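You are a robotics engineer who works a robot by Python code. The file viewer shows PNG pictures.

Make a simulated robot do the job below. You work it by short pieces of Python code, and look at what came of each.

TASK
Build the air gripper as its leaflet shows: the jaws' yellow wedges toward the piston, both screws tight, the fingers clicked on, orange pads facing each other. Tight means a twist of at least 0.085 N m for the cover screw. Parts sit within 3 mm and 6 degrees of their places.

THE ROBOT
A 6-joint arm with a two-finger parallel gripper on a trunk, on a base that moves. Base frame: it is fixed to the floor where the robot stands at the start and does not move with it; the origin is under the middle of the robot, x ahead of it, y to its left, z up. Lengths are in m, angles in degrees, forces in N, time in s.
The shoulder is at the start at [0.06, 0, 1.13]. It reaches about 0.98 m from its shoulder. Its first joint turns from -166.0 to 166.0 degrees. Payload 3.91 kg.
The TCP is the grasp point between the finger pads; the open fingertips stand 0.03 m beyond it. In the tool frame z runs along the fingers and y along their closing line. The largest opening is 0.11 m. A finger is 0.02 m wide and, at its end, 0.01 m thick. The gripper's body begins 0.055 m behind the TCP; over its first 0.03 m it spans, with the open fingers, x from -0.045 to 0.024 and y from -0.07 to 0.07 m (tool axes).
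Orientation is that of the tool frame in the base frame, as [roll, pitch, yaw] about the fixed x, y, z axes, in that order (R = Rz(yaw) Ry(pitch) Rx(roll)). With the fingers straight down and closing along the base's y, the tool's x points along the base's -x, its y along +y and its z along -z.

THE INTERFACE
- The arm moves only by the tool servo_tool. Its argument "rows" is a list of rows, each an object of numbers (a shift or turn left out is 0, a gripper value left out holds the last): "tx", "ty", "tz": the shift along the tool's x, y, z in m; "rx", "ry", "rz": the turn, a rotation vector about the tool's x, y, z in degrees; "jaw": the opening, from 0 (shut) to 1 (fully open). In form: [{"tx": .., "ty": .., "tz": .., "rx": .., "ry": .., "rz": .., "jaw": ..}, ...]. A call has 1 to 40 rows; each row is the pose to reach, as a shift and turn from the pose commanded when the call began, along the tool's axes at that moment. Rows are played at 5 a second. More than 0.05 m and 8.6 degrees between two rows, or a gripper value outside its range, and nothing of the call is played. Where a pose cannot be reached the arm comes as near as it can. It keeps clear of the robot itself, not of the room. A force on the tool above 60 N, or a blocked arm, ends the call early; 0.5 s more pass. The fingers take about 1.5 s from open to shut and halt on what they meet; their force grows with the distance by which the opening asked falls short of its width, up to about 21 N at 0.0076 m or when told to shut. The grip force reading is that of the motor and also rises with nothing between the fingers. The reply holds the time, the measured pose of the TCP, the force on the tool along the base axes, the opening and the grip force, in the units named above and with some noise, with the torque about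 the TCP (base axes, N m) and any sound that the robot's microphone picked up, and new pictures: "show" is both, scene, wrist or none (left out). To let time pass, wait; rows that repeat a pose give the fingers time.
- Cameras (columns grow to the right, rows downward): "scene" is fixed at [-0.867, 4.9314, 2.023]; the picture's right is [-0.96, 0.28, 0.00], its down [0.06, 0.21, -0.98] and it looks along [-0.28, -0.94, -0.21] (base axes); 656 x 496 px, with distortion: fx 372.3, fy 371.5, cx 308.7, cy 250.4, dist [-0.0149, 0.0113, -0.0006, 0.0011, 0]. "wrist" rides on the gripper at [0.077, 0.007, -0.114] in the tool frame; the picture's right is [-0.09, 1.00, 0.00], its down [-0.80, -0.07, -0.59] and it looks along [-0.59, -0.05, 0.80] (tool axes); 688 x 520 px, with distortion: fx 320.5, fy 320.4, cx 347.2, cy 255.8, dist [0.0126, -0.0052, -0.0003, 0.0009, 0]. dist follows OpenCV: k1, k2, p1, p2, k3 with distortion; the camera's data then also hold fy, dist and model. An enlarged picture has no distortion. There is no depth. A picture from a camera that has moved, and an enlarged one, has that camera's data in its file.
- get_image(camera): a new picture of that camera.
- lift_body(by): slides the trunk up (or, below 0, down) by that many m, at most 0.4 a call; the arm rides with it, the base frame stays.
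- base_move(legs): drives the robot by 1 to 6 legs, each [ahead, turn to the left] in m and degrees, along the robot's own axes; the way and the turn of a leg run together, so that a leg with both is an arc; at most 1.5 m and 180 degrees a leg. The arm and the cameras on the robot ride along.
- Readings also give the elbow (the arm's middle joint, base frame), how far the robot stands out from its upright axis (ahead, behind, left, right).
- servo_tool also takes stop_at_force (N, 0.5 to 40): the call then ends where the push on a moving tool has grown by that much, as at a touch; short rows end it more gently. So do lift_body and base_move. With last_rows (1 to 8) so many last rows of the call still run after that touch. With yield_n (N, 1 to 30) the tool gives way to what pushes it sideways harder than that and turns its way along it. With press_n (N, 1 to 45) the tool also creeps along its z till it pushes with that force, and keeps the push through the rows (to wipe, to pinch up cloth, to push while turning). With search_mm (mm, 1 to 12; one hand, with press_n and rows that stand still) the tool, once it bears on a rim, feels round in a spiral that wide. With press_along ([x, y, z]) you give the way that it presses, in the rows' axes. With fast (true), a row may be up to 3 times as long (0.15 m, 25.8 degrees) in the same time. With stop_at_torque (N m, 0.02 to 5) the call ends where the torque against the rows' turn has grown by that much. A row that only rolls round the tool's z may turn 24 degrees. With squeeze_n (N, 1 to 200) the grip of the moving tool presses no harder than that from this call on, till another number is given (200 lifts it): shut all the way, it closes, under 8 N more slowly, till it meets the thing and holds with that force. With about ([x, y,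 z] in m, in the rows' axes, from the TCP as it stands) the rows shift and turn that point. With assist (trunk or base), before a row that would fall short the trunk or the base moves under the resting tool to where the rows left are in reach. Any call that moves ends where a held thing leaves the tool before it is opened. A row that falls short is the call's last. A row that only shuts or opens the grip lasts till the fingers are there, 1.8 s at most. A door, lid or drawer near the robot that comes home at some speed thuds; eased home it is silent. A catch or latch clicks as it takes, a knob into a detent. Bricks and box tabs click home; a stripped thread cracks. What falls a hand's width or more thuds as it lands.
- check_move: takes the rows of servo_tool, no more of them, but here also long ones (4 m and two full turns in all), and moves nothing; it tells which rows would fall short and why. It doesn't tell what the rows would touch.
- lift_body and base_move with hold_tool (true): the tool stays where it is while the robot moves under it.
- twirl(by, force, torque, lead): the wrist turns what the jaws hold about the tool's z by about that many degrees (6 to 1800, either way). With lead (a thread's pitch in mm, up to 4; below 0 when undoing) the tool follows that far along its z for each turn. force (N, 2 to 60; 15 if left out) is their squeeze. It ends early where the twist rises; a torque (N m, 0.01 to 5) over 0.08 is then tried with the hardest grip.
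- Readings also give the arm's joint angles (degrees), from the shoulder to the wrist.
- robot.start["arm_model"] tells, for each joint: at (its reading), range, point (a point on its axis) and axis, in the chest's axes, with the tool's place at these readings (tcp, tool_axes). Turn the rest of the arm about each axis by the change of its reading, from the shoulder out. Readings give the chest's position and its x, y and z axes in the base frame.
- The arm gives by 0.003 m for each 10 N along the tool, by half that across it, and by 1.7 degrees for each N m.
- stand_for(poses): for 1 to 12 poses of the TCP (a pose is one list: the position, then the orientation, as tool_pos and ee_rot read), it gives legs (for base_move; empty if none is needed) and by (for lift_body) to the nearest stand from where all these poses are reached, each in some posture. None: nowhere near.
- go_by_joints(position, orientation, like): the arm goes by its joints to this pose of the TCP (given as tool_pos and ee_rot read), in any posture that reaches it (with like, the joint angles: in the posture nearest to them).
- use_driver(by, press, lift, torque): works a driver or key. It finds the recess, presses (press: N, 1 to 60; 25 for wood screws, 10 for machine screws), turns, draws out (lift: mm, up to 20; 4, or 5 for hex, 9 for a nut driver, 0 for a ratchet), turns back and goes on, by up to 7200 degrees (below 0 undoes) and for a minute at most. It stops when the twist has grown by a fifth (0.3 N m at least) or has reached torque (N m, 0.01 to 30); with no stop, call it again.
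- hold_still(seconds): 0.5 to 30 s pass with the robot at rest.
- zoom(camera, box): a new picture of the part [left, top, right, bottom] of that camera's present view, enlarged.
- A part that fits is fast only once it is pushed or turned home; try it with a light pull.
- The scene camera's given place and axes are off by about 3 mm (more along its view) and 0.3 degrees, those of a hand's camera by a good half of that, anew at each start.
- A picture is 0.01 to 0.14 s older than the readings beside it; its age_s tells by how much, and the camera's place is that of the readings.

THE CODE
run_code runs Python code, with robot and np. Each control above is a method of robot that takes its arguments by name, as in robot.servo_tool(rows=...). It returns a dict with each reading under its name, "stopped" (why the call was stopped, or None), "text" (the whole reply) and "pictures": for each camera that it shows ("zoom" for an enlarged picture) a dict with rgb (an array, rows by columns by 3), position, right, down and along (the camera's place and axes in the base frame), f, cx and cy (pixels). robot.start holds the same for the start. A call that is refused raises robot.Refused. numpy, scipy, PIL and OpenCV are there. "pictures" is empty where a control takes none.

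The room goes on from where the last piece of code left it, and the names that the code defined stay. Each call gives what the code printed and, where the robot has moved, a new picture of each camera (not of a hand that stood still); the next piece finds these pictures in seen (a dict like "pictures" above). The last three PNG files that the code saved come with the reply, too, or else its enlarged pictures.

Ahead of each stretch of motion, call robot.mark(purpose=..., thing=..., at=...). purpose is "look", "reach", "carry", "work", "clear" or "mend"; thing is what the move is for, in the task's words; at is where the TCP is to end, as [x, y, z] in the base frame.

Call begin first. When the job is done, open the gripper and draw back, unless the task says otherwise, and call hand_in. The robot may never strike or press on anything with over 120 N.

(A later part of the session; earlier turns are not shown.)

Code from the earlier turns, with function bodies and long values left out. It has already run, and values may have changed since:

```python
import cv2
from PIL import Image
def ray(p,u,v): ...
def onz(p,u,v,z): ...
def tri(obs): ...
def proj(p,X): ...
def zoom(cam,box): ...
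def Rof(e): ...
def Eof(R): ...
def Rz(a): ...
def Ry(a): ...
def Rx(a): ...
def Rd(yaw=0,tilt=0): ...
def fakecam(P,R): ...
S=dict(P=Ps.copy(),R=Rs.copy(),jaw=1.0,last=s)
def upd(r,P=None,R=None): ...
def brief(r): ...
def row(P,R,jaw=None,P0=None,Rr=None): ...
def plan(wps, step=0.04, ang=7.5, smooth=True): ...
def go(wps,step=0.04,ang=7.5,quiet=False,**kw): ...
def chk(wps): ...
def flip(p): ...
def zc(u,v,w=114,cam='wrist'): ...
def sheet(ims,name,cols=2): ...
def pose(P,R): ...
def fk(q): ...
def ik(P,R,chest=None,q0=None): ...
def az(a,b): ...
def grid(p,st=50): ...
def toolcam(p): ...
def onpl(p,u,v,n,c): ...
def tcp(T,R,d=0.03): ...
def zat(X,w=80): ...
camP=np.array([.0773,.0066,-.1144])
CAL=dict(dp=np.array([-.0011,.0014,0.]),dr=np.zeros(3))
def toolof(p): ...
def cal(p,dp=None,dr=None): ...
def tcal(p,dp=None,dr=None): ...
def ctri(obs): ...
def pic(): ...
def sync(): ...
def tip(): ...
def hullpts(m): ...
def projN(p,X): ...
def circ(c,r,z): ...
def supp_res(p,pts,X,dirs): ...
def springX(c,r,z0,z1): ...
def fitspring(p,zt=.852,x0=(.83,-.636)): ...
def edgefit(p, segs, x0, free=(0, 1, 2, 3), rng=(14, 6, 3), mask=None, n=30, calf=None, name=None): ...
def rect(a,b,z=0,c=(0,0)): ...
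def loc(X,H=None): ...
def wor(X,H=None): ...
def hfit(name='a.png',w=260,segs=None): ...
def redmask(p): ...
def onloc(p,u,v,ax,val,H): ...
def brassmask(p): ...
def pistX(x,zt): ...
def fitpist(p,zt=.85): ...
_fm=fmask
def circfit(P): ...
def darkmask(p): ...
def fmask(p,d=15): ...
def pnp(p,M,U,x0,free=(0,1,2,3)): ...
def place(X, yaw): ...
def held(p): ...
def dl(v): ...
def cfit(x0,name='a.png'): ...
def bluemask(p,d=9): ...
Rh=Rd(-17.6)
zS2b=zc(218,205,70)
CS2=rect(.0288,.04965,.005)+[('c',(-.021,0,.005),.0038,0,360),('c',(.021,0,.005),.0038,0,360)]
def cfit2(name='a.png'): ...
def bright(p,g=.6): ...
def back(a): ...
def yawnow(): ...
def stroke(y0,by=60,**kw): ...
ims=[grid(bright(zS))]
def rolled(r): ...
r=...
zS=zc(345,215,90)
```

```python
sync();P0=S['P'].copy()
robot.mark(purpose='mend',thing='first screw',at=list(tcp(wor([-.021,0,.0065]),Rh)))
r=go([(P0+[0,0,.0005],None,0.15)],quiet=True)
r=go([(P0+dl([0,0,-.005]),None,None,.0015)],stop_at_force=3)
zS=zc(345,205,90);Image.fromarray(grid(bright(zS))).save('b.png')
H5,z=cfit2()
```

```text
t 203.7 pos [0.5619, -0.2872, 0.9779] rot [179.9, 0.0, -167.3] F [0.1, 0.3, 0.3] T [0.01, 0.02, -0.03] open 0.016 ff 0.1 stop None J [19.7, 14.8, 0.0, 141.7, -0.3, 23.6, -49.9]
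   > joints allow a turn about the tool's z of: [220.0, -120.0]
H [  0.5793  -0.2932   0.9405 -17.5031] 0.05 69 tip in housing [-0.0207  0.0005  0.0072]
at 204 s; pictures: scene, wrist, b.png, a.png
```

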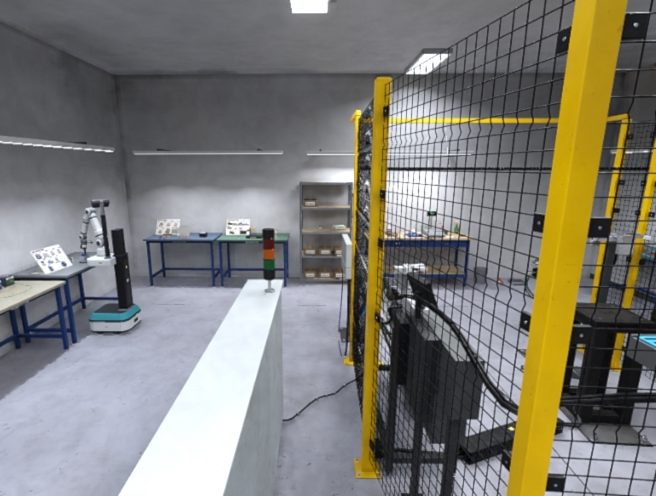

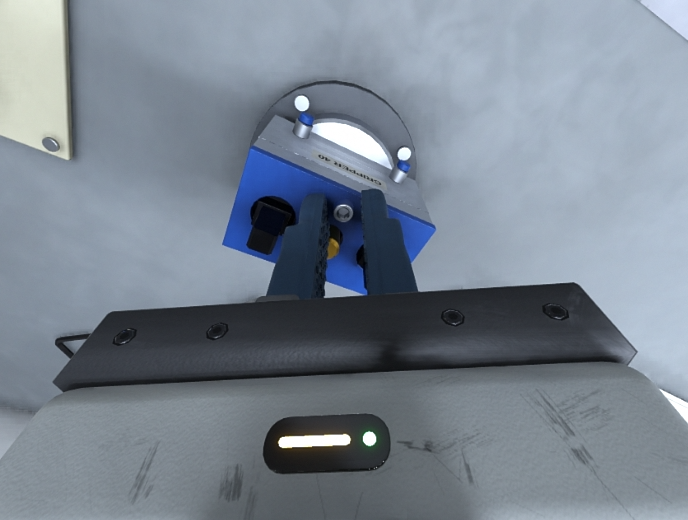

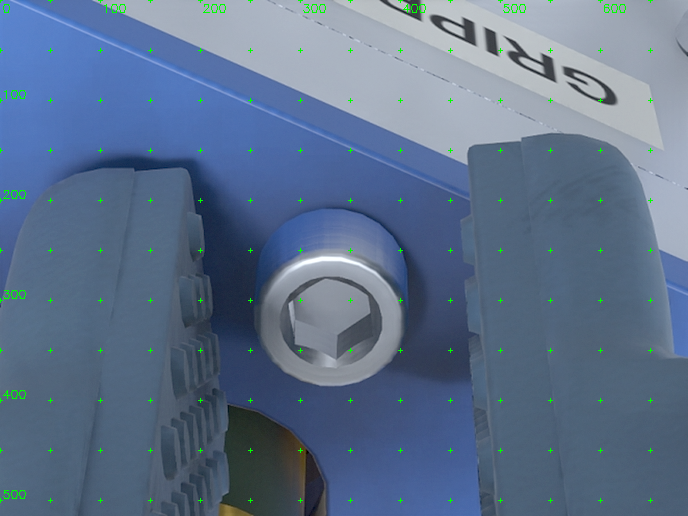

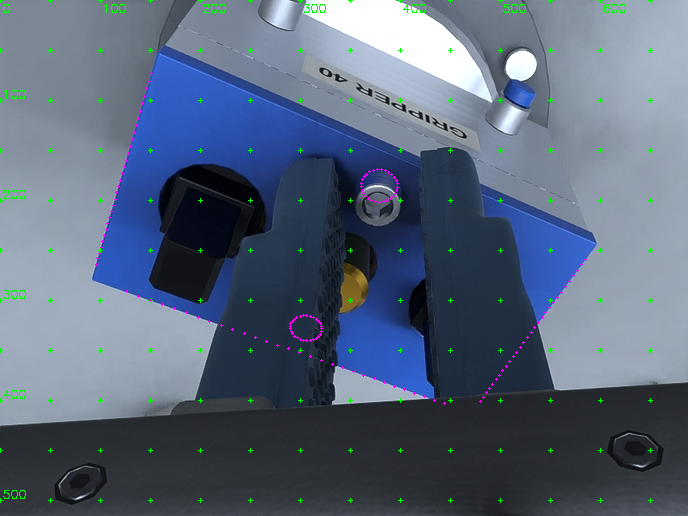

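```python
def headz(p,u,v,H,hx):
    o,d=ray(cal(p),u,v);c=wor([hx,0,0],H);t=((c-o)[:2]@d[:2])/(d[:2]@d[:2]);return loc(o+d*t,H)
print('head',headz(zS,332,323,H5,-.021))
def where():
    z=zat(wor([0,0,0]),290);m=_fm(z)|(cv2.dilate(brassmask(z),np.ones((9,9),np.uint8))>0)
    H,e,n=edgefit(z,CS2[1:4],[.5803,-.2932,.9408,-17.55],mask=m);return loc(tip()[0],H),H
def stroke(y0,hx,by=60,zt=.0064,**kw):
    t,H=where();a=y0-yawnow()
    c=np.array([hx-t[0],-t[1],zt-t[2]]);c[:2]=np.where(np.abs(c[:2])>.0009,c[:2]*.4,0);c=np.clip(c,-.002,.002)
    if abs(c[2])<.0004:c[2]=0
    if abs(a)>3:
        n=int(np.ceil(abs(a)/23.9));v=Rof(S['last']['ee_rot']).T@dl(c)
        if c.any(): r0=robot.servo_tool(rows=[dict(rz=-a*(i+1)/n,tx=v[0]*(i+1)/n,ty=v[1]*(i+1)/n,tz=v[2]*(i+1)/n) for i in range(n)],fast=True);upd(r0)
        else: r0=back(a)
        if r0['stopped'] or np.linalg.norm(r0['wrist_force'])>4: brief(r0);return None
    r=robot.twirl(by=by,**kw);upd(r)
    ex=[l for l in r['text'].split('\n') if not l.startswith(('time_s','tool_pos','ee_rot','wrist_','opening','finger_force','joint','elbow','trunk','robot x','stands','chest'))]
    print(r['time_s'],'tip before',t,round(yawnow(),1),r['opening'],ex);return r
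for i in range(16):
    r=stroke(12.4,-.021,force=15,lead=1.0,torque=0.14)
    if r is None or r['stopped'] or rolled(r)<58:break
zS=zc(345,205,90);Image.fromarray(grid(bright(zS))).save('b.png')
H5,z=cfit2()
```

```text
head [-0.021  -0.0001  0.0139]
207.8 tip before [-0.0207  0.0005  0.0072] -47.4 0.0151 ['mean force: [-0.08, 0.36, 0.31]', 'fingers rolled: 60.0', 'strokes: 1']
212.8 tip before [-0.0201 -0.      0.0073] -47.6 0.0156 ['mean force: [-0.16, 0.87, -1.25]', 'fingers rolled: 60.0', 'strokes: 1']
217.9 tip before [-0.021   0.0006  0.0074] -47.5 0.0156 ['mean force: [0.2, 1.45, -1.09]', 'fingers rolled: 60.0', 'strokes: 1']
223.1 tip before [-0.021  -0.0005  0.0069] -47.4 0.0157 ['mean force: [0.42, -0.02, 0.37]', 'fingers rolled: 60.0', 'strokes: 1']
228.4 tip before [-0.0206  0.0003  0.0054] -47.8 0.0147 ['mean force: [-0.29, 0.03, 0.28]', 'fingers rolled: 60.0', 'strokes: 1']
233.5 tip before [-0.021   0.0005  0.0071] -47.6 0.0147 ['mean force: [-0.03, 0.29, 0.27]', 'fingers rolled: 60.0', 'strokes: 1']
239.1 tip before [-0.0205  0.0003  0.0064] -47.6 0.0159 ['mean force: [0.28, -0.17, -0.03]', 'fingers rolled: 60.0', 'strokes: 1']
244.9 tip before [-0.0208  0.0004  0.0064] -47.8 0.0166 ['mean force: [0.29, 0.09, 0.15]', 'fingers rolled: 60.0', 'strokes: 1']
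250.3 tip before [-0.0208  0.0005  0.0064] -47.4 0.0162 ['mean force: [-0.12, 0.27, 0.2]', 'fingers rolled: 60.0', 'strokes: 1']
255.4 tip before [-0.0202  0.0001  0.0051] -47.8 0.0157 ['mean force: [-0.64, 0.38, 0.27]', 'fingers rolled: 60.0', 'strokes: 1']
261.5 tip before [-0.0198 -0.0002  0.0064] -47.6 0.0157 ['mean force: [0.0, 0.15, -0.04]', 'fingers rolled: 60.0', 'strokes: 1']
266.8 tip before [-0.0205  0.0003  0.0064] -47.3 0.0156 ['mean force: [-0.29, 0.13, -0.25]', 'fingers rolled: 60.0', 'strokes: 1']
272.3 tip before [-0.0205  0.0001  0.0067] -47.6 0.0156 ['mean force: [-0.29, 0.34, -1.35]', 'fingers rolled: 60.0', 'strokes: 1']
277.4 tip before [-0.0202 -0.      0.008 ] -47.6 0.0159 ['mean force: [0.18, 0.23, 0.11]', 'fingers rolled: 60.0', 'strokes: 1']
282.8 tip before [-0.0201 -0.      0.0056] -47.8 0.0168 ['mean force: [-0.23, -0.18, 0.38]', 'fingers rolled: 60.0', 'strokes: 1']
288.0 tip before [-0.02   -0.0002  0.0064] -47.6 0.016 ['mean force: [0.2, -0.08, -0.73]', 'fingers rolled: 60.0', 'strokes: 1']
H [  0.5799  -0.2937   0.9406 -17.664 ] 0.24 62 tip in housing [-0.0203  0.0002  0.0059]
at 288 s; pictures: scene, wrist, b.png, a.png
```

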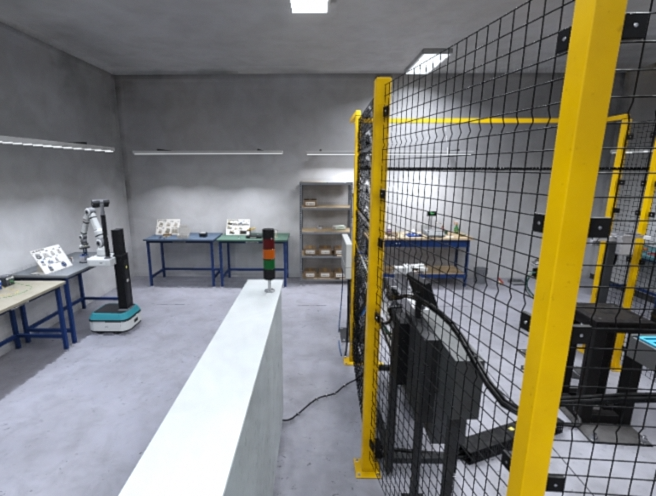

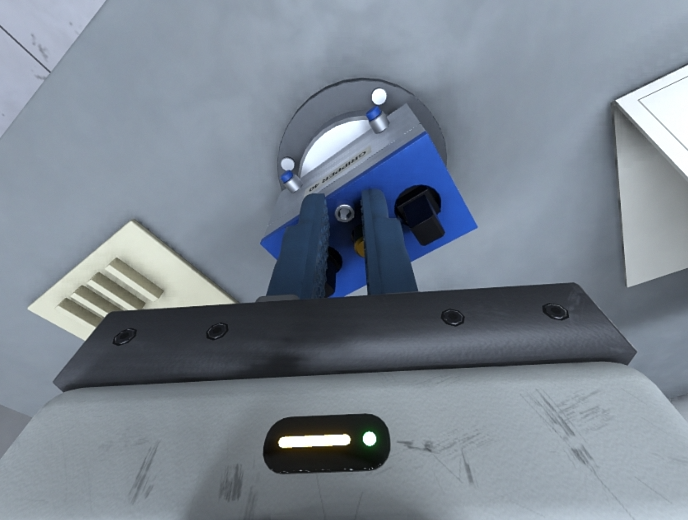

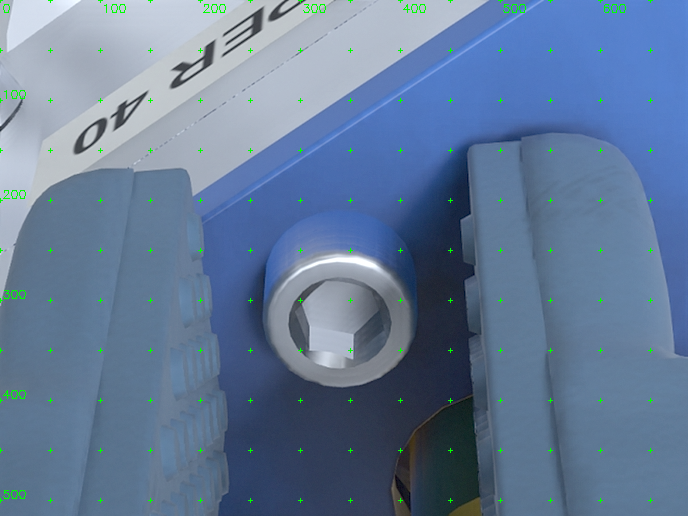

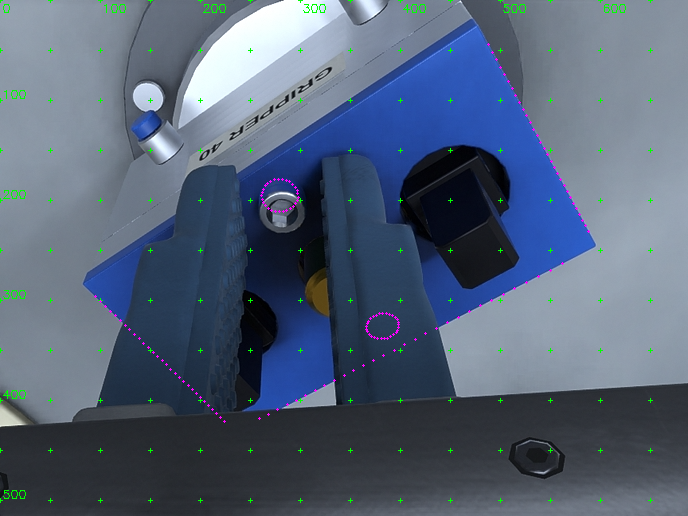

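```python
print('head',headz(zS,340,324,H5,-.021))
print('cover near edge',[onloc(zS,u,v,2,.005,H5) for u,v in [(230,204),(500,30)]])
zS=zc(345,210,50);Image.fromarray(grid(bright(zS,.8))).save('a.png')
print(r['text'])
```

```text
head [-0.0206  0.0005  0.0128]
cover near edge [array([-0.0283, -0.0028,  0.005 ]), array([-0.0282,  0.0177,  0.005 ])]
time_s: 288.0
tool_pos: [0.5613, -0.2875, 0.9773]
ee_rot: [180.0, -0.1, 132.4]
wrist_force: [0.2, 0.1, 0.1]
mean force: [0.2, -0.08, -0.73]
wrist_torque: [0.02, 0.04, -0.01]
opening: 0.016
finger_force: 0.0
joint angles: [19.8, 15.0, 0.0, 141.7, -0.1, 23.5, 10.1]
elbow: [0.418, -0.1771, 1.5064]
trunk travel left (down, up): [-0.555, 0.055]
robot x, y, heading: [0.2535, -0.0761, -17.7]
stands out: [0.418, 0.26, 0.263, 0.263]
chest position: [0.2487, -0.0734, 1.1308]
chest axes: [[0.9525, -0.3044, -0.0001], [0.3044, 0.9525, 0.0], [0.0001, 0.0, 1.0]]
fingers rolled: 60.0
strokes: 1
at 288 s; pictures: a.png
```

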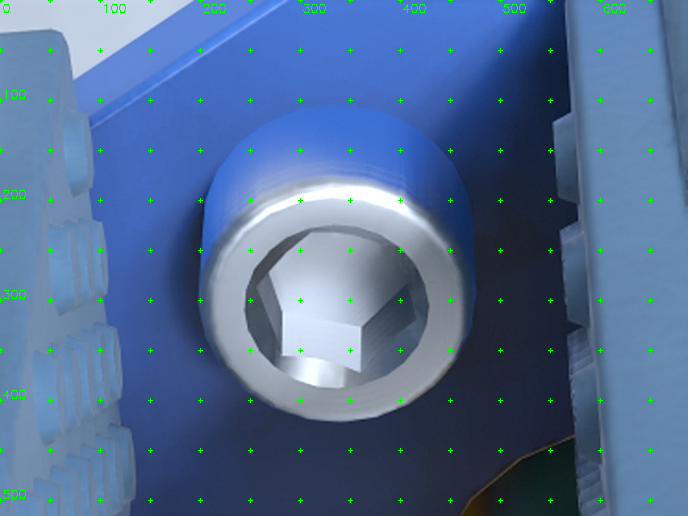

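```python
robot.mark(purpose='work',thing='first screw',at=list(tcp(wor([-.021,0,.0062]),Rh)))
r=back(58)
r=robot.servo_tool(rows=[dict(jaw=0)],squeeze_n=200);upd(r);brief(r)
za=zc(345,210,50)
r=robot.servo_tool(rows=[dict(rz=4*(i+1)) for i in range(10)],stop_at_torque=0.13);upd(r);brief(r)
zb=zc(345,210,50);sheet([grid(bright(za)),grid(bright(zb))],'a.png');print(where())
```

```text
t 289.6 pos [0.5612, -0.2876, 0.9775] rot [179.9, -0.1, -169.3] F [0.4, -0.7, 1.0] T [0.04, -0.04, 0.05] open 0.0089 ff 20.9 stop None J [19.8, 14.9, 0.0, 141.7, -0.1, 23.5, -48.3]
   > mean force: [-0.12, -0.25, 0.47]
   > joints allow a turn about the tool's z of: [220.0, -120.0]
t 292.4 pos [0.5615, -0.2877, 0.9776] rot [-179.7, 0.0, 150.3] F [-0.8, -1.6, 2.1] T [-0.01, -0.01, -0.06] open 0.0082 ff 20.4 stop None J [19.7, 15.0, 0.0, 141.6, -0.5, 23.5, -7.3]
   > joints allow a turn about the tool's z of: [180.0, -160.0]
(array([-0.0203, -0.    ,  0.0062]), array([  0.58051748,  -0.29361295,   0.94176369, -17.6025546 ,
         0.        ,   0.        ]))
at 292 s; pictures: scene, wrist, a.png
```

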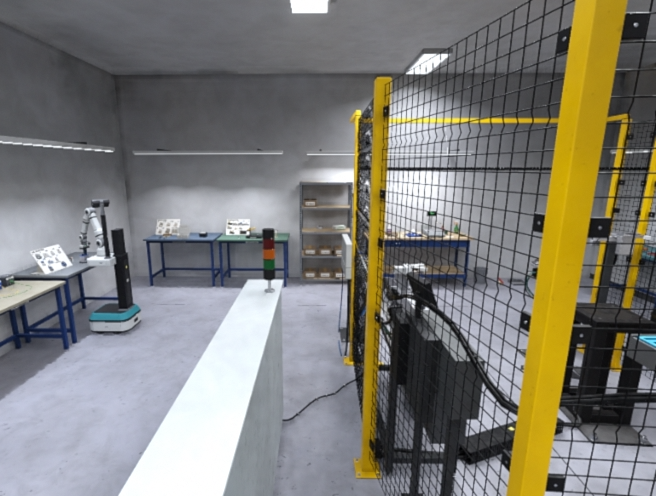

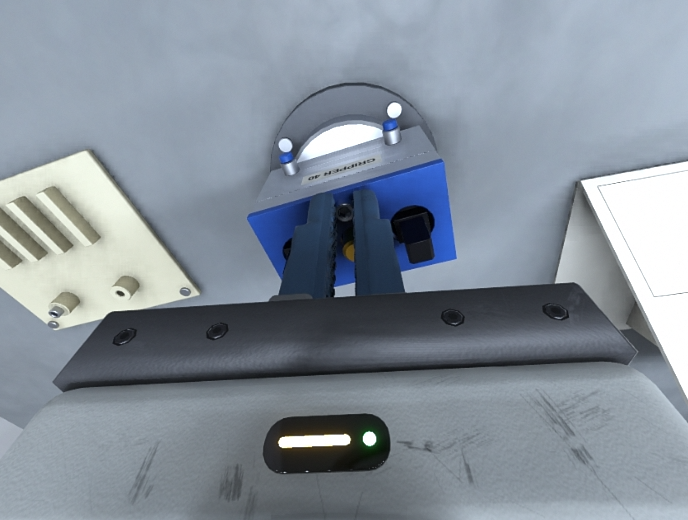

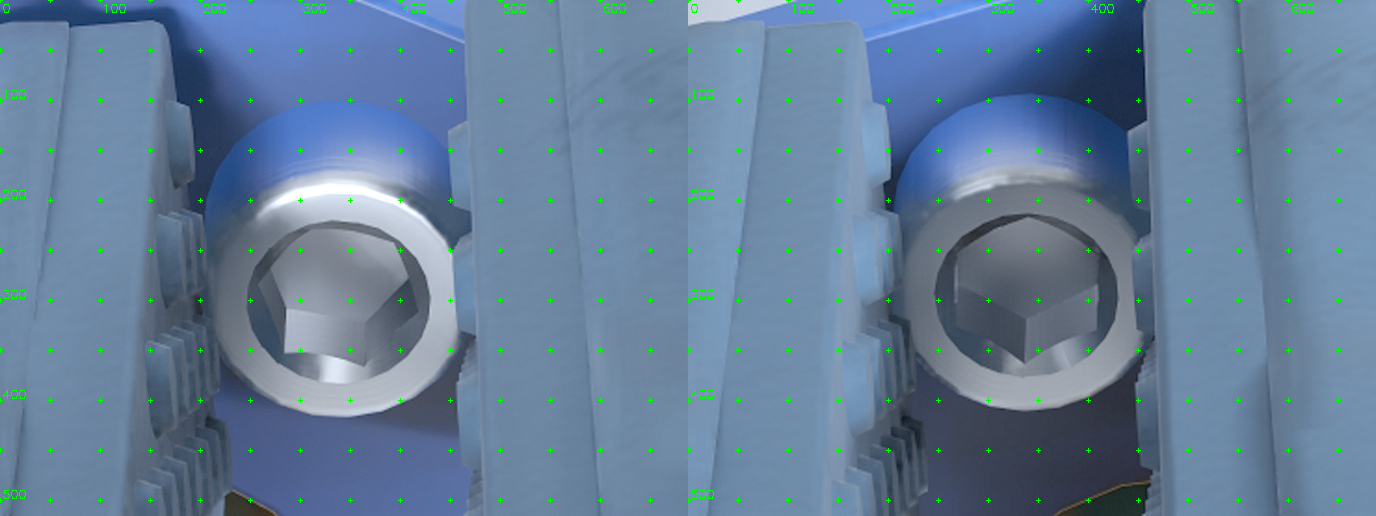

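```python
r=robot.servo_tool(rows=[dict(rz=2*(i+1)) for i in range(5)],stop_at_torque=0.085);upd(r);brief(r)
if not r['stopped']:
    r=robot.servo_tool(rows=[dict(rz=2*(i+1)) for i in range(4)],stop_at_torque=0.05);upd(r);brief(r)
zb2=zc(345,210,50);sheet([grid(bright(zb)),grid(bright(zb2))],'a.png')
```

```text
t 293.9 pos [0.5611, -0.2875, 0.9779] rot [-179.8, 0.2, 142.1] F [-1.1, -0.6, 0.4] T [0.03, -0.01, -0.01] open 0.008 ff 21.1 stop stopped in row 5: the torque grew by the amount asked; the commanded pose is now the measured one J [19.8, 14.8, 0.0, 141.8, -0.2, 23.2, 0.6]
   > joints allow a turn about the tool's z of: [170.0, -170.0]
   > stopped in row 5: the torque grew by the amount asked; the commanded pose is now the measured one
at 294 s; pictures: scene, wrist, a.png
```

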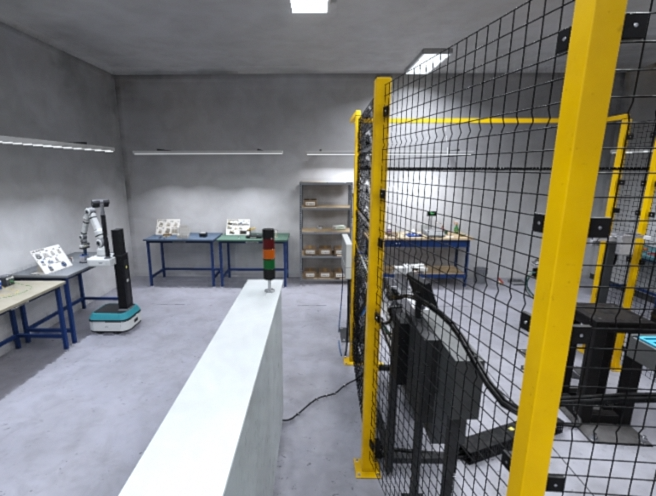

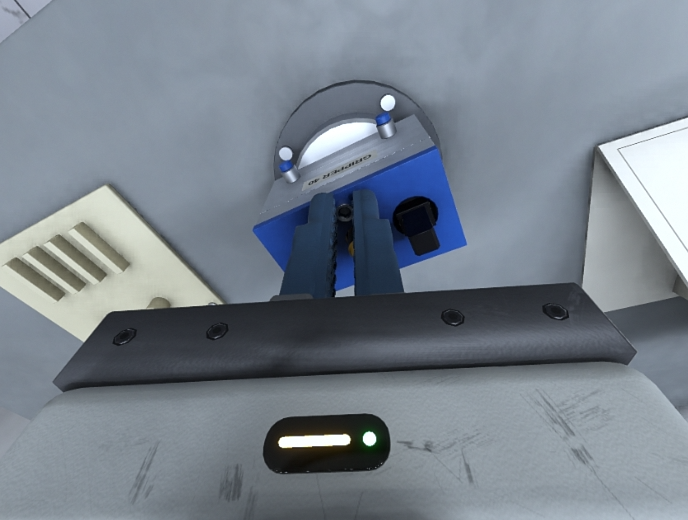

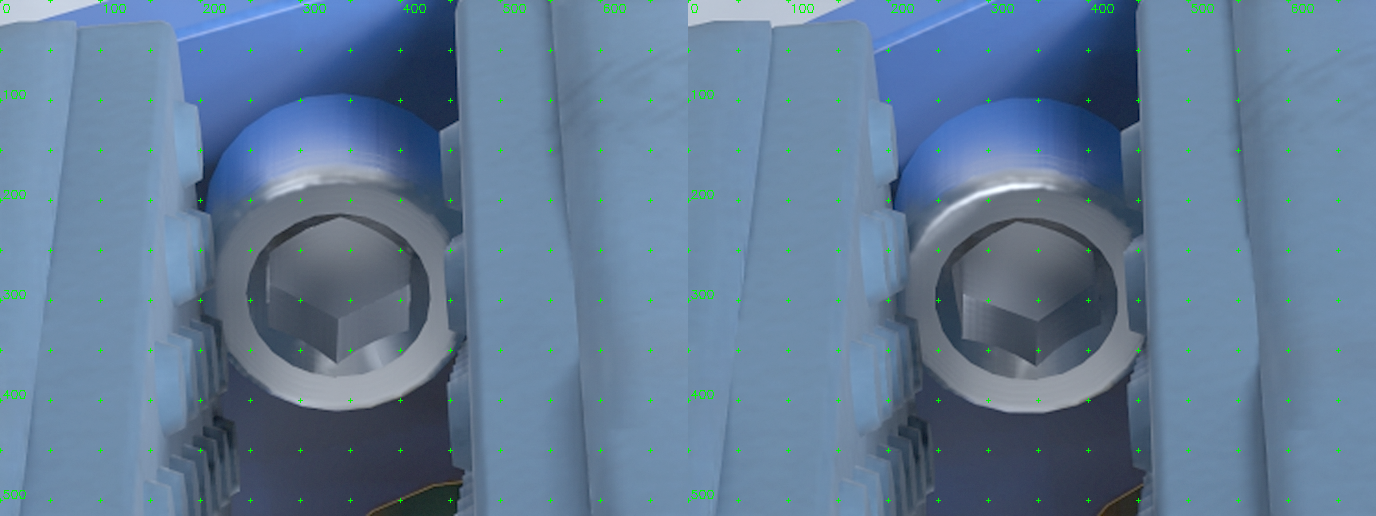

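```python
r=robot.servo_tool(rows=[dict(jaw=.14)]);upd(r)
r=back(11.5-yawnow());print(where()[0])
r=robot.servo_tool(rows=[dict(jaw=0)],squeeze_n=200);upd(r);brief(r)
za=zc(345,210,50)
r=robot.servo_tool(rows=[dict(rz=a) for a in (5,15,28,41,54)],stop_at_torque=0.11);upd(r);brief(r)
zb=zc(345,210,50);sheet([grid(bright(za)),grid(bright(zb))],'a.png');print(where()[0])
```

```text
[-0.0203 -0.0001  0.0068]
t 296.9 pos [0.5614, -0.2875, 0.9779] rot [180.0, 0.2, -168.2] F [0.0, -1.0, 1.1] T [-0.03, 0.02, 0.0] open 0.0084 ff 21.4 stop None J [19.9, 14.8, 0.0, 141.7, 0.3, 23.3, -49.7]
   > mean force: [0.0, -0.29, 0.12]
   > joints allow a turn about the tool's z of: [220.0, -120.0]
t 297.8 pos [0.5614, -0.2876, 0.9779] rot [179.9, 0.2, -170.9] F [0.3, 1.1, 0.8] T [-0.01, 0.01, 0.02] open 0.0084 ff 21.0 stop stopped in row 2: the torque grew by the amount asked; the commanded pose is now the measured one J [19.9, 14.8, 0.0, 141.7, 0.3, 23.3, -47.0]
   > joints allow a turn about the tool's z of: [220.0, -120.0]
   > stopped in row 2: the torque grew by the amount asked; the commanded pose is now the measured one
[-0.0203 -0.      0.0068]
at 298 s; pictures: scene, wrist, a.png
```

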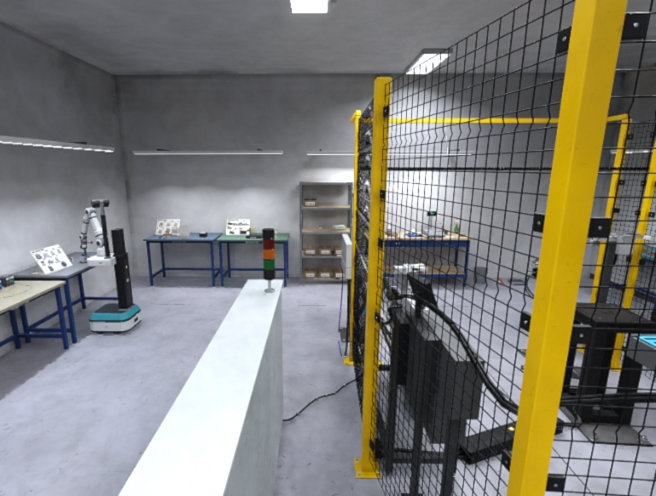

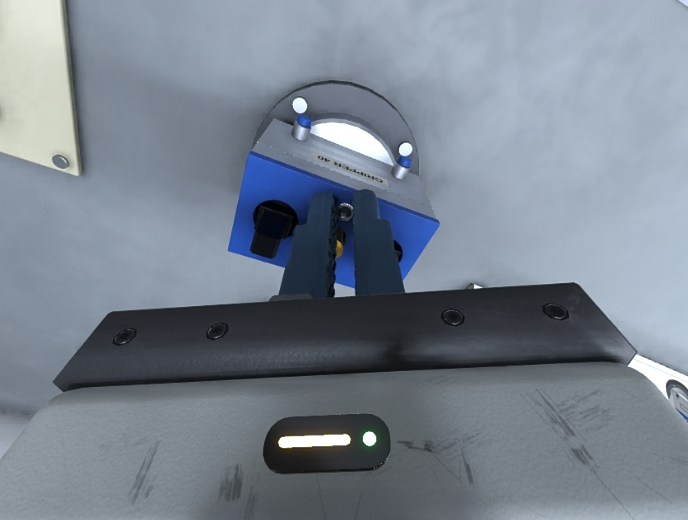

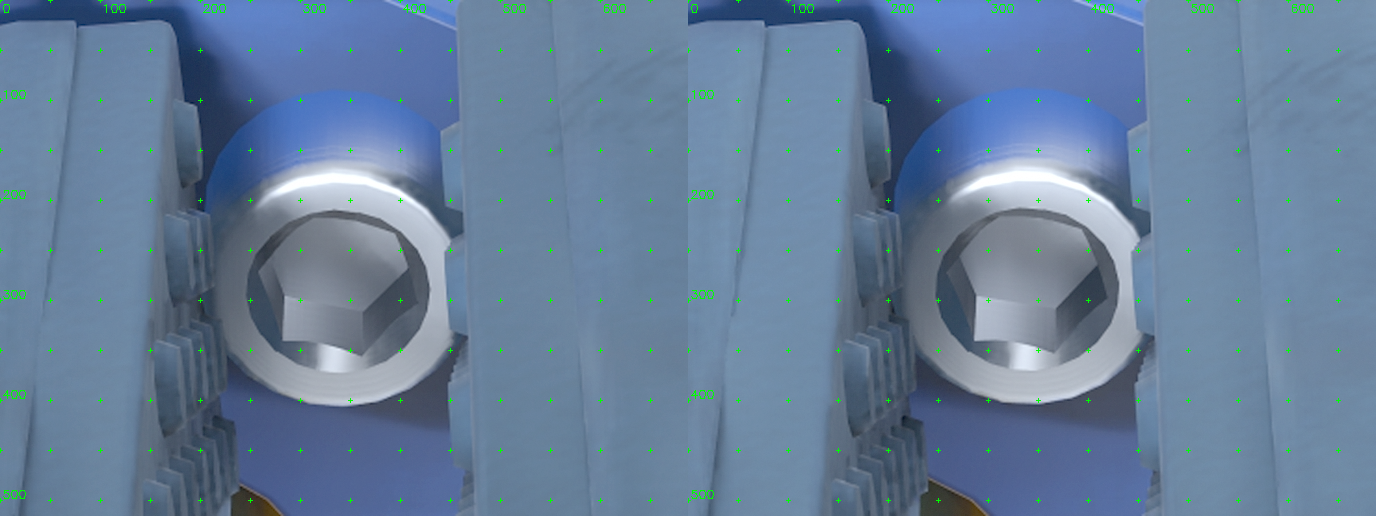

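```python
r=robot.servo_tool(rows=[dict(rz=a) for a in (5,15,28,41,52)],stop_at_torque=0.15);upd(r);brief(r)
zb=zc(345,210,50);sheet([grid(bright(za)),grid(bright(zb))],'a.png');print(where()[0])
```

```text
t 299.5 pos [0.5616, -0.288, 0.978] rot [179.9, 0.5, 137.4] F [-2.1, -3.2, -0.3] T [-0.04, 0.04, 0.15] open 0.0078 ff 21.2 stop None J [19.8, 14.7, 0.0, 141.9, -0.3, 23.0, 5.5]
   > joints allow a turn about the tool's z of: [160.0, -170.0]
[-0.0197 -0.0003  0.0067]
at 300 s; pictures: scene, wrist, a.png
```

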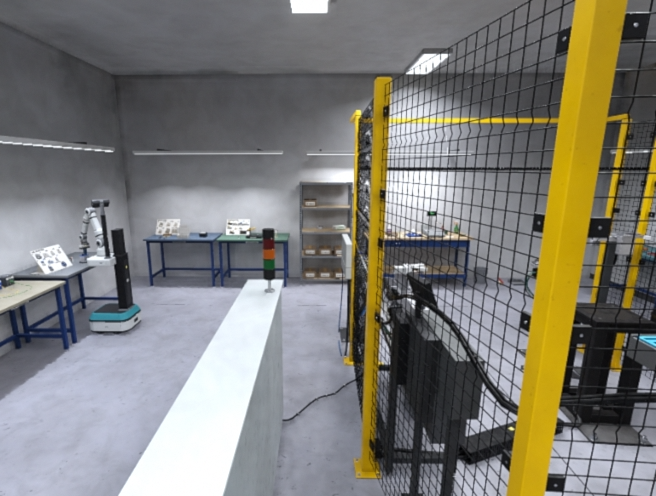

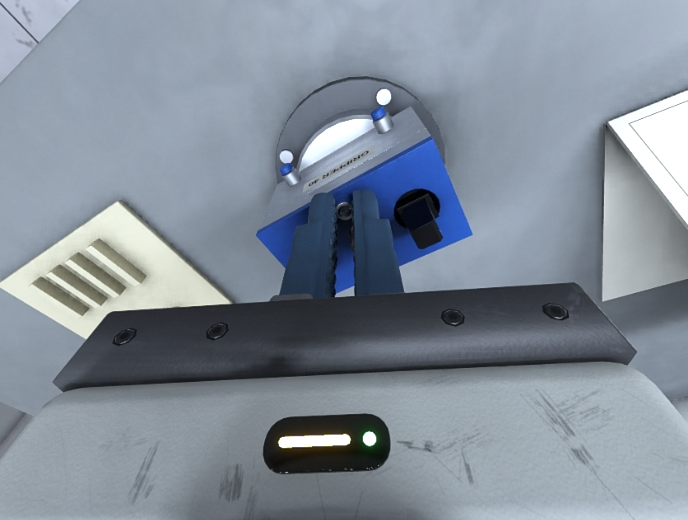

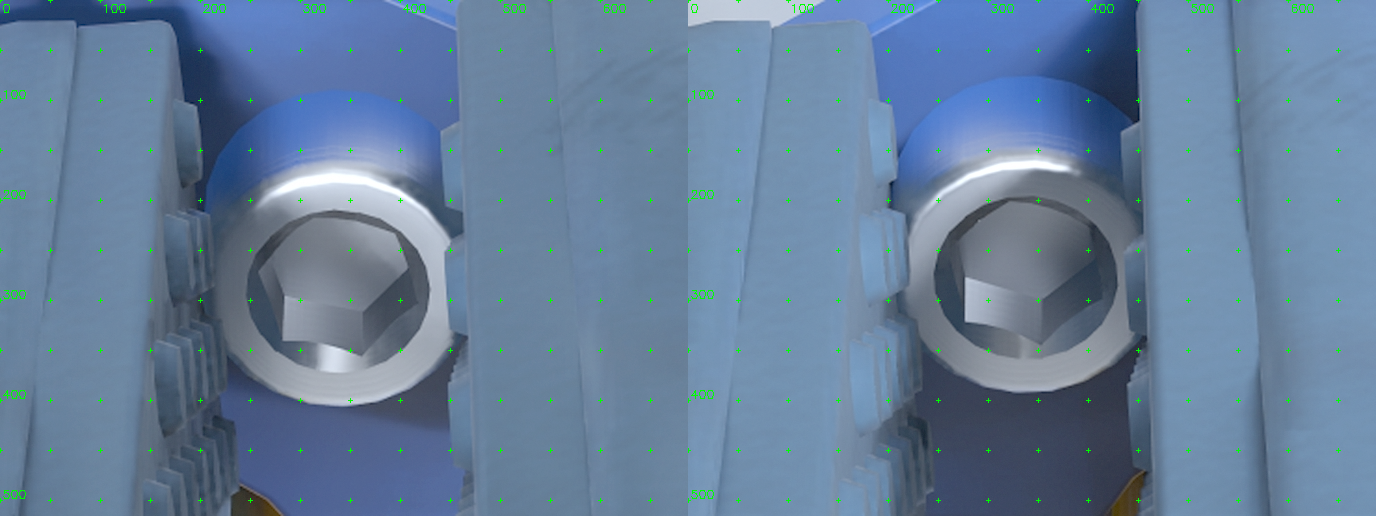

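```python
T=[robot.hold_still(seconds=.5) for i in range(4)];upd(T[-1])
print([t['wrist_torque'] for t in T],[t['wrist_force'] for t in T])
```

```text
[[-0.11, 0.03, 0.1], [-0.08, -0.03, 0.07], [-0.11, 0.1, 0.07], [-0.09, 0.05, 0.04]] [[-1.5, -3.0, 0.5], [-1.4, -4.1, -1.2], [-2.3, -4.3, -0.8], [-2.3, -2.9, 0.0]]
at 302 s; pictures: scene, wrist
```

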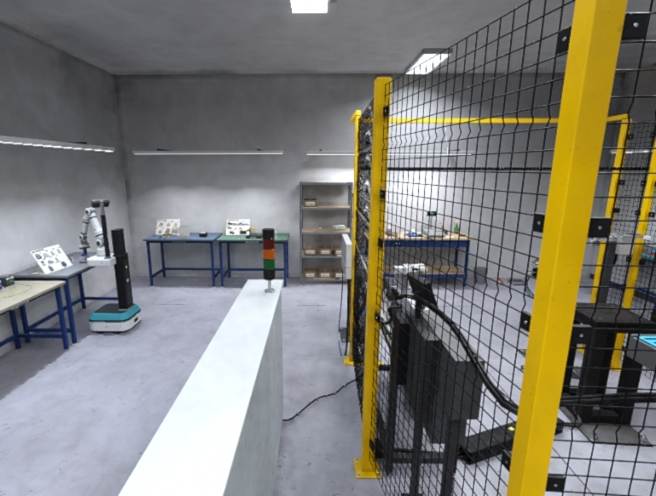

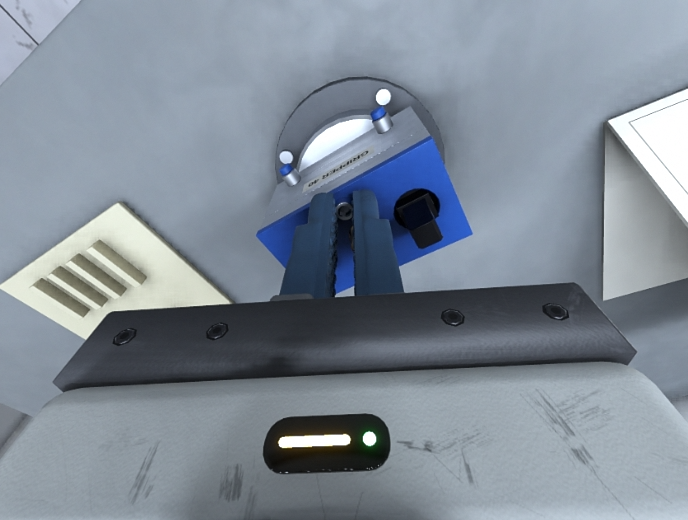

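```python
S2=onz(cal(zS2b),311,331,.8765);print(S2)
robot.mark(purpose='clear',thing='first screw',at=list(tcp(wor([-.025,0,.05]),Rh)))
r=robot.servo_tool(rows=[dict(jaw=.15)]);upd(r);S['jaw']=.15
sync();P0=S['P'].copy()
robot.mark(purpose='reach',thing='second screw',at=list(tcp(S2+[0,0,-.0055],Rh)))
r=go([(P0+dl([-.002,0,.04]),None,None,.014),(tcp([.548,-.36,.99],Rd(-35)),Rd(-35),None),(tcp(S2+[0.002,.012,.05],Rh),Rh,None),(tcp(S2+[.0005,.001,.025],Rh),Rh,None,.012),(tcp(S2+[.0005,.001,.006],Rh),Rh,None,.006)]);print(tip())
zS=zc(345,200,70);Image.fromarray(grid(zS)).save('a.png')
```

```text
[ 0.52875557 -0.59689738  0.8765    ]
t 306.3 pos [0.5272, -0.5958, 0.9111] rot [-179.8, -0.1, 162.5] F [-0.9, -0.1, -0.4] T [-0.01, 0.0, 0.02] open 0.017 ff 0.0 stop None J [48.6, 43.6, 0.0, 100.4, -0.3, 36.0, -48.7]
   > joints allow a turn about the tool's z of: [220.0, -120.0]
(array([ 0.5271, -0.5963,  0.8802]), array([-1.7993e+02, -7.0000e-02,  1.6247e+02]))
at 306 s; pictures: scene, wrist, a.png
```

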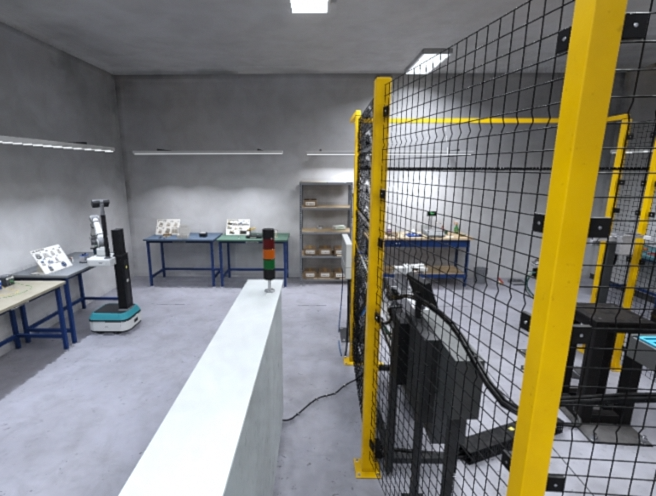

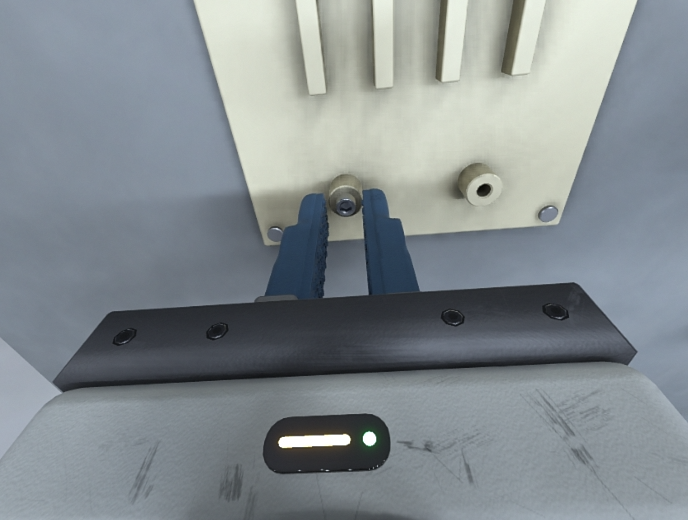

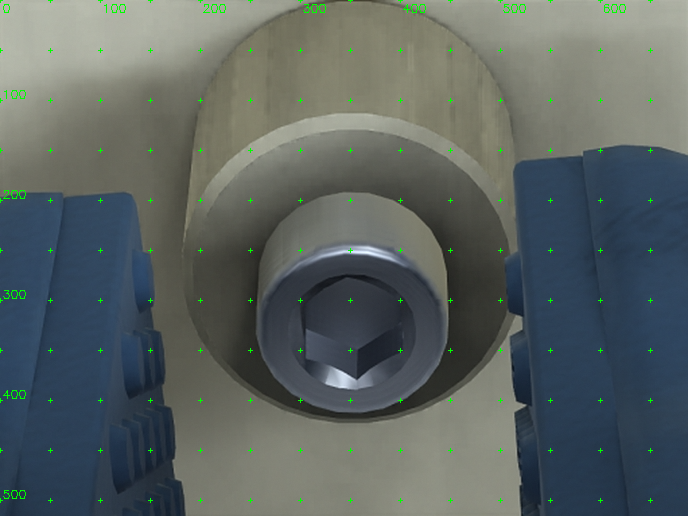

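```python
w=np.linalg.norm(onpl(tcal(zS),256,328,[0,0,1],.034)-onpl(tcal(zS),448,320,[0,0,1],.034));cz=(camP+CAL['dp'])[2]
zt=cz+(.034-cz)*.00987/w-.0008;e=onpl(tcal(zS),352,333,[0,0,1],zt);print(e)
sync();P0=S['P'].copy()
r=go([(P0+S['R']@np.array([e[0]*.6,e[1]*.3,.002]),None,0.125,.001),(P0+S['R']@np.array([e[0]*.6,e[1]*.3,zt-.024+.001]),None,None,.002)],stop_at_force=2.5);print(tip())
zS=zc(345,205,70);Image.fromarray(grid(zS)).save('a.png')
```

```text
[-0.00155039  0.00054851  0.03310398]
t 308.7 pos [0.5283, -0.5973, 0.9024] rot [-179.8, -0.1, 162.5] F [-0.2, 0.6, 0.5] T [0.02, -0.04, -0.01] open 0.0139 ff 0.0 stop stopped in row 8: the force on the tool changed by as much as was asked; the commanded pose now lies on the row's line, as far along as the tool got J [48.5, 44.7, 0.0, 100.0, -0.2, 35.3, -48.6]
   > joints allow a turn about the tool's z of: [220.0, -120.0]
   > stopped in row 8: the force on the tool changed by as much as was asked; the commanded pose now lies on the row's line, as far along as the tool got
(array([ 0.5273, -0.5969,  0.872 ]), array([-1.7998e+02, -1.6000e-01,  1.6241e+02]))
at 309 s; pictures: scene, wrist, a.png
```

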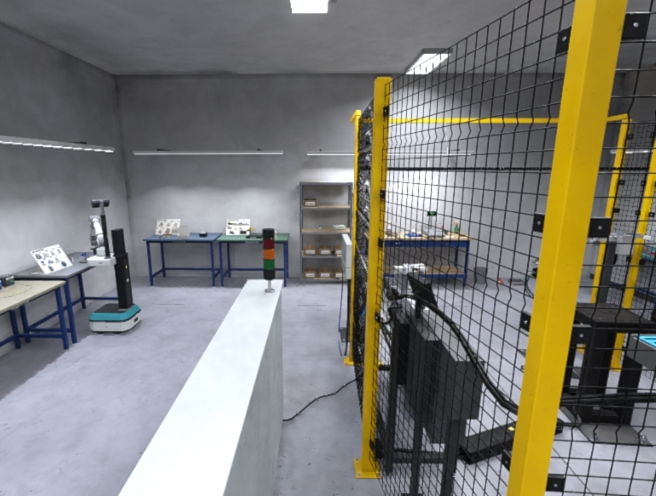

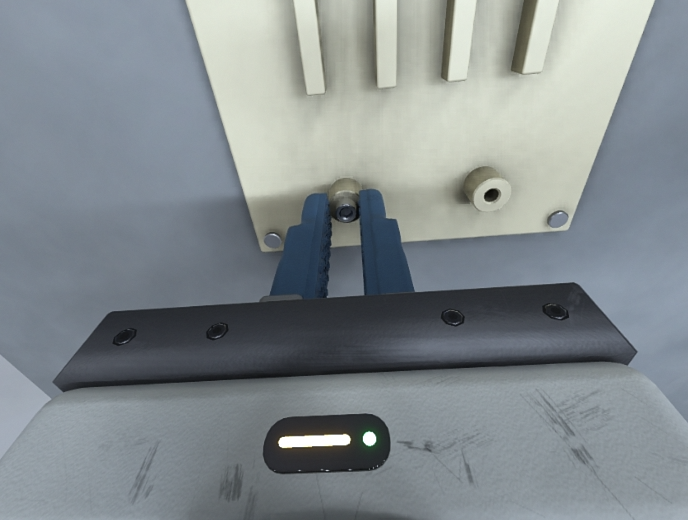

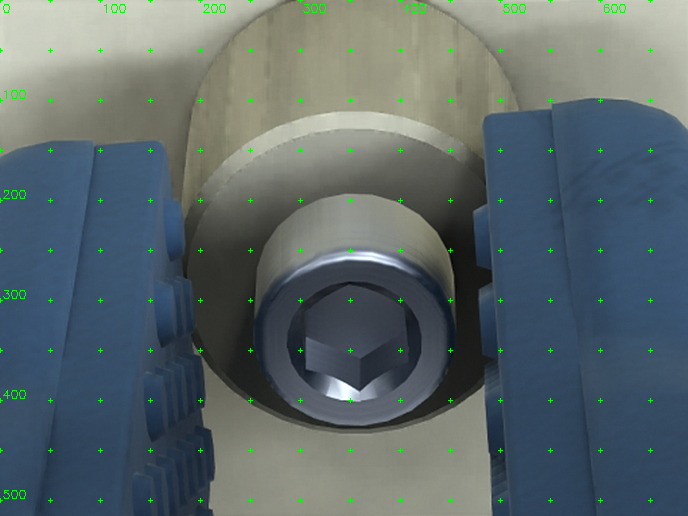

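```python
sync()
r=go([(S['P']+[0,0,.0002],None,None)],quiet=True) if False else None
r=go([(S['P'],None,0.0)],squeeze_n=7.5)
zS=zc(345,205,70)
assert .007<r['opening']<.011
sync();P0=S['P'].copy();Hs=np.array([.5803,-.2932,.9405,-17.55,0,0])
robot.mark(purpose='carry',thing='second screw',at=list(tcp(wor([.021,0,.009],Hs),Rh)))
r=go([(P0+[0,0,.02],None,None,.007),(tcp([.54,-.54,.96],Rh),Rh,None),(tcp(wor([.024,-.055,.052],Hs),Rh),Rh,None),(tcp(wor([.021,-.004,.04],Hs),Rh),Rh,None,.018),(tcp(wor([.021,-.0005,.021],Hs),Rh),Rh,None,.004)],squeeze_n=14);print(tip())
H5,z=cfit2()
zS=zc(345,195,80);Image.fromarray(grid(bright(zS))).save('b.png')
```

```text
t 309.6 pos [0.5285, -0.5971, 0.9024] rot [-179.9, -0.1, 162.5] F [0.8, 0.7, 0.3] T [-0.01, -0.01, 0.01] open 0.0087 ff 12.3 stop None J [48.5, 44.7, 0.0, 100.0, -0.2, 35.3, -48.6]
   > mean force: [-0.28, 0.16, 0.71]
   > joints allow a turn about the tool's z of: [220.0, -120.0]
t 313.7 pos [0.6018, -0.2997, 0.9919] rot [-179.9, -0.2, 162.5] F [0.1, 0.0, 0.4] T [0.02, -0.02, 0.0] open 0.0085 ff 14.9 stop None J [17.6, 16.5, 0.0, 134.5, -0.2, 29.1, -17.7]
   > joints allow a turn about the tool's z of: [190.0, -150.0]
(array([ 0.602 , -0.3006,  0.9616]), array([ 1.7989e+02, -9.0000e-02,  1.6241e+02]))
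H [  0.5811  -0.2933   0.9403 -17.5982] 0.18 97 tip in housing [ 0.0221 -0.0007  0.0213]
at 314 s; pictures: scene, wrist, a.png, b.png
```

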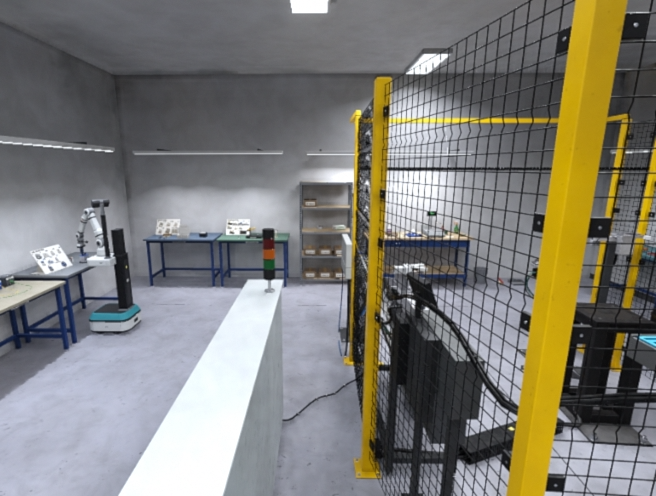

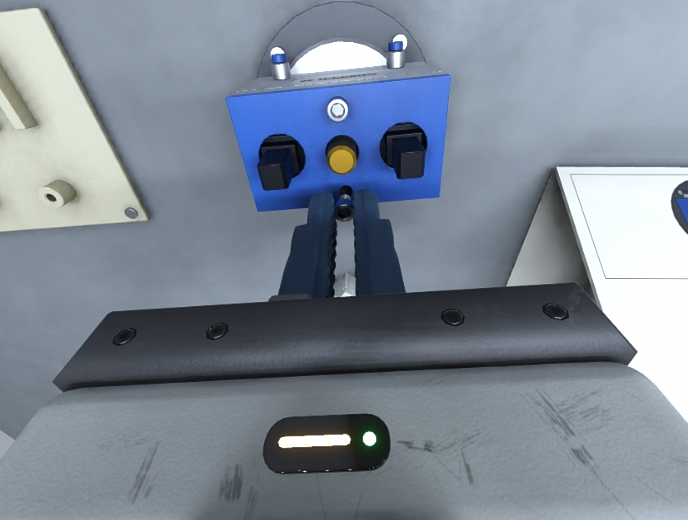

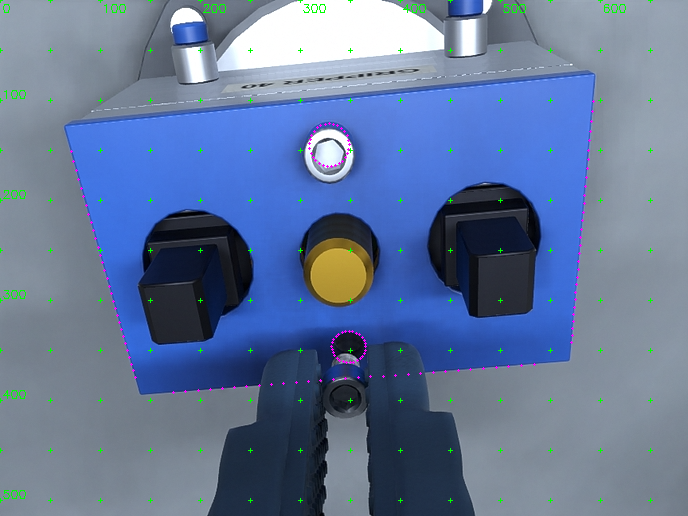

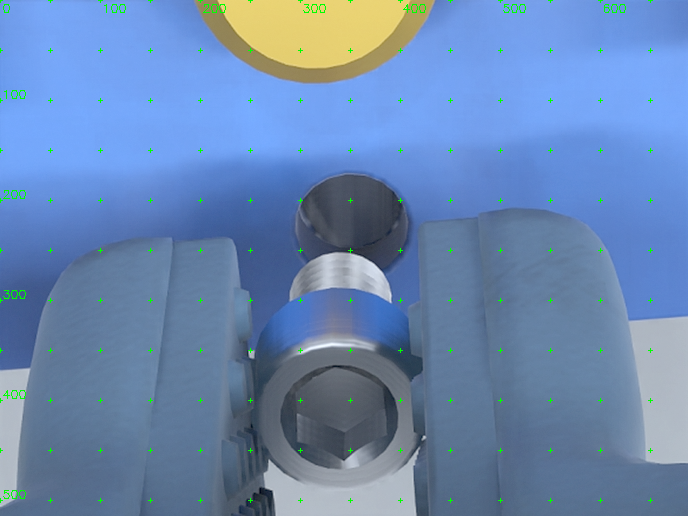

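```python
zV1=zc(338,110,60);HV1=H5.copy()
sync();P0=S['P'].copy()
r=go([(P0+dl([-.001,.0005,-.004]),None,None,.0012)],stop_at_force=3,quiet=True)
H5,z=cfit2();t=loc(tip()[0],H5)
if abs(t[0]-.021)<.0008 and abs(t[1])<.0007:
    sync();P0=S['P'].copy()
    r=go([(P0+dl([(.021-t[0])*.4,0,-t[2]+.0085]),None,None,.0014)],stop_at_force=2.5)
    H5,z=cfit2()
zS=zc(345,195,80);Image.fromarray(grid(bright(zS))).save('b.png')
```

```text
H [  0.5811  -0.2938   0.9412 -17.5343] 0.16 90 tip in housing [0.0215 0.0009 0.0187]
at 315 s; pictures: scene, wrist, a.png, b.png
```

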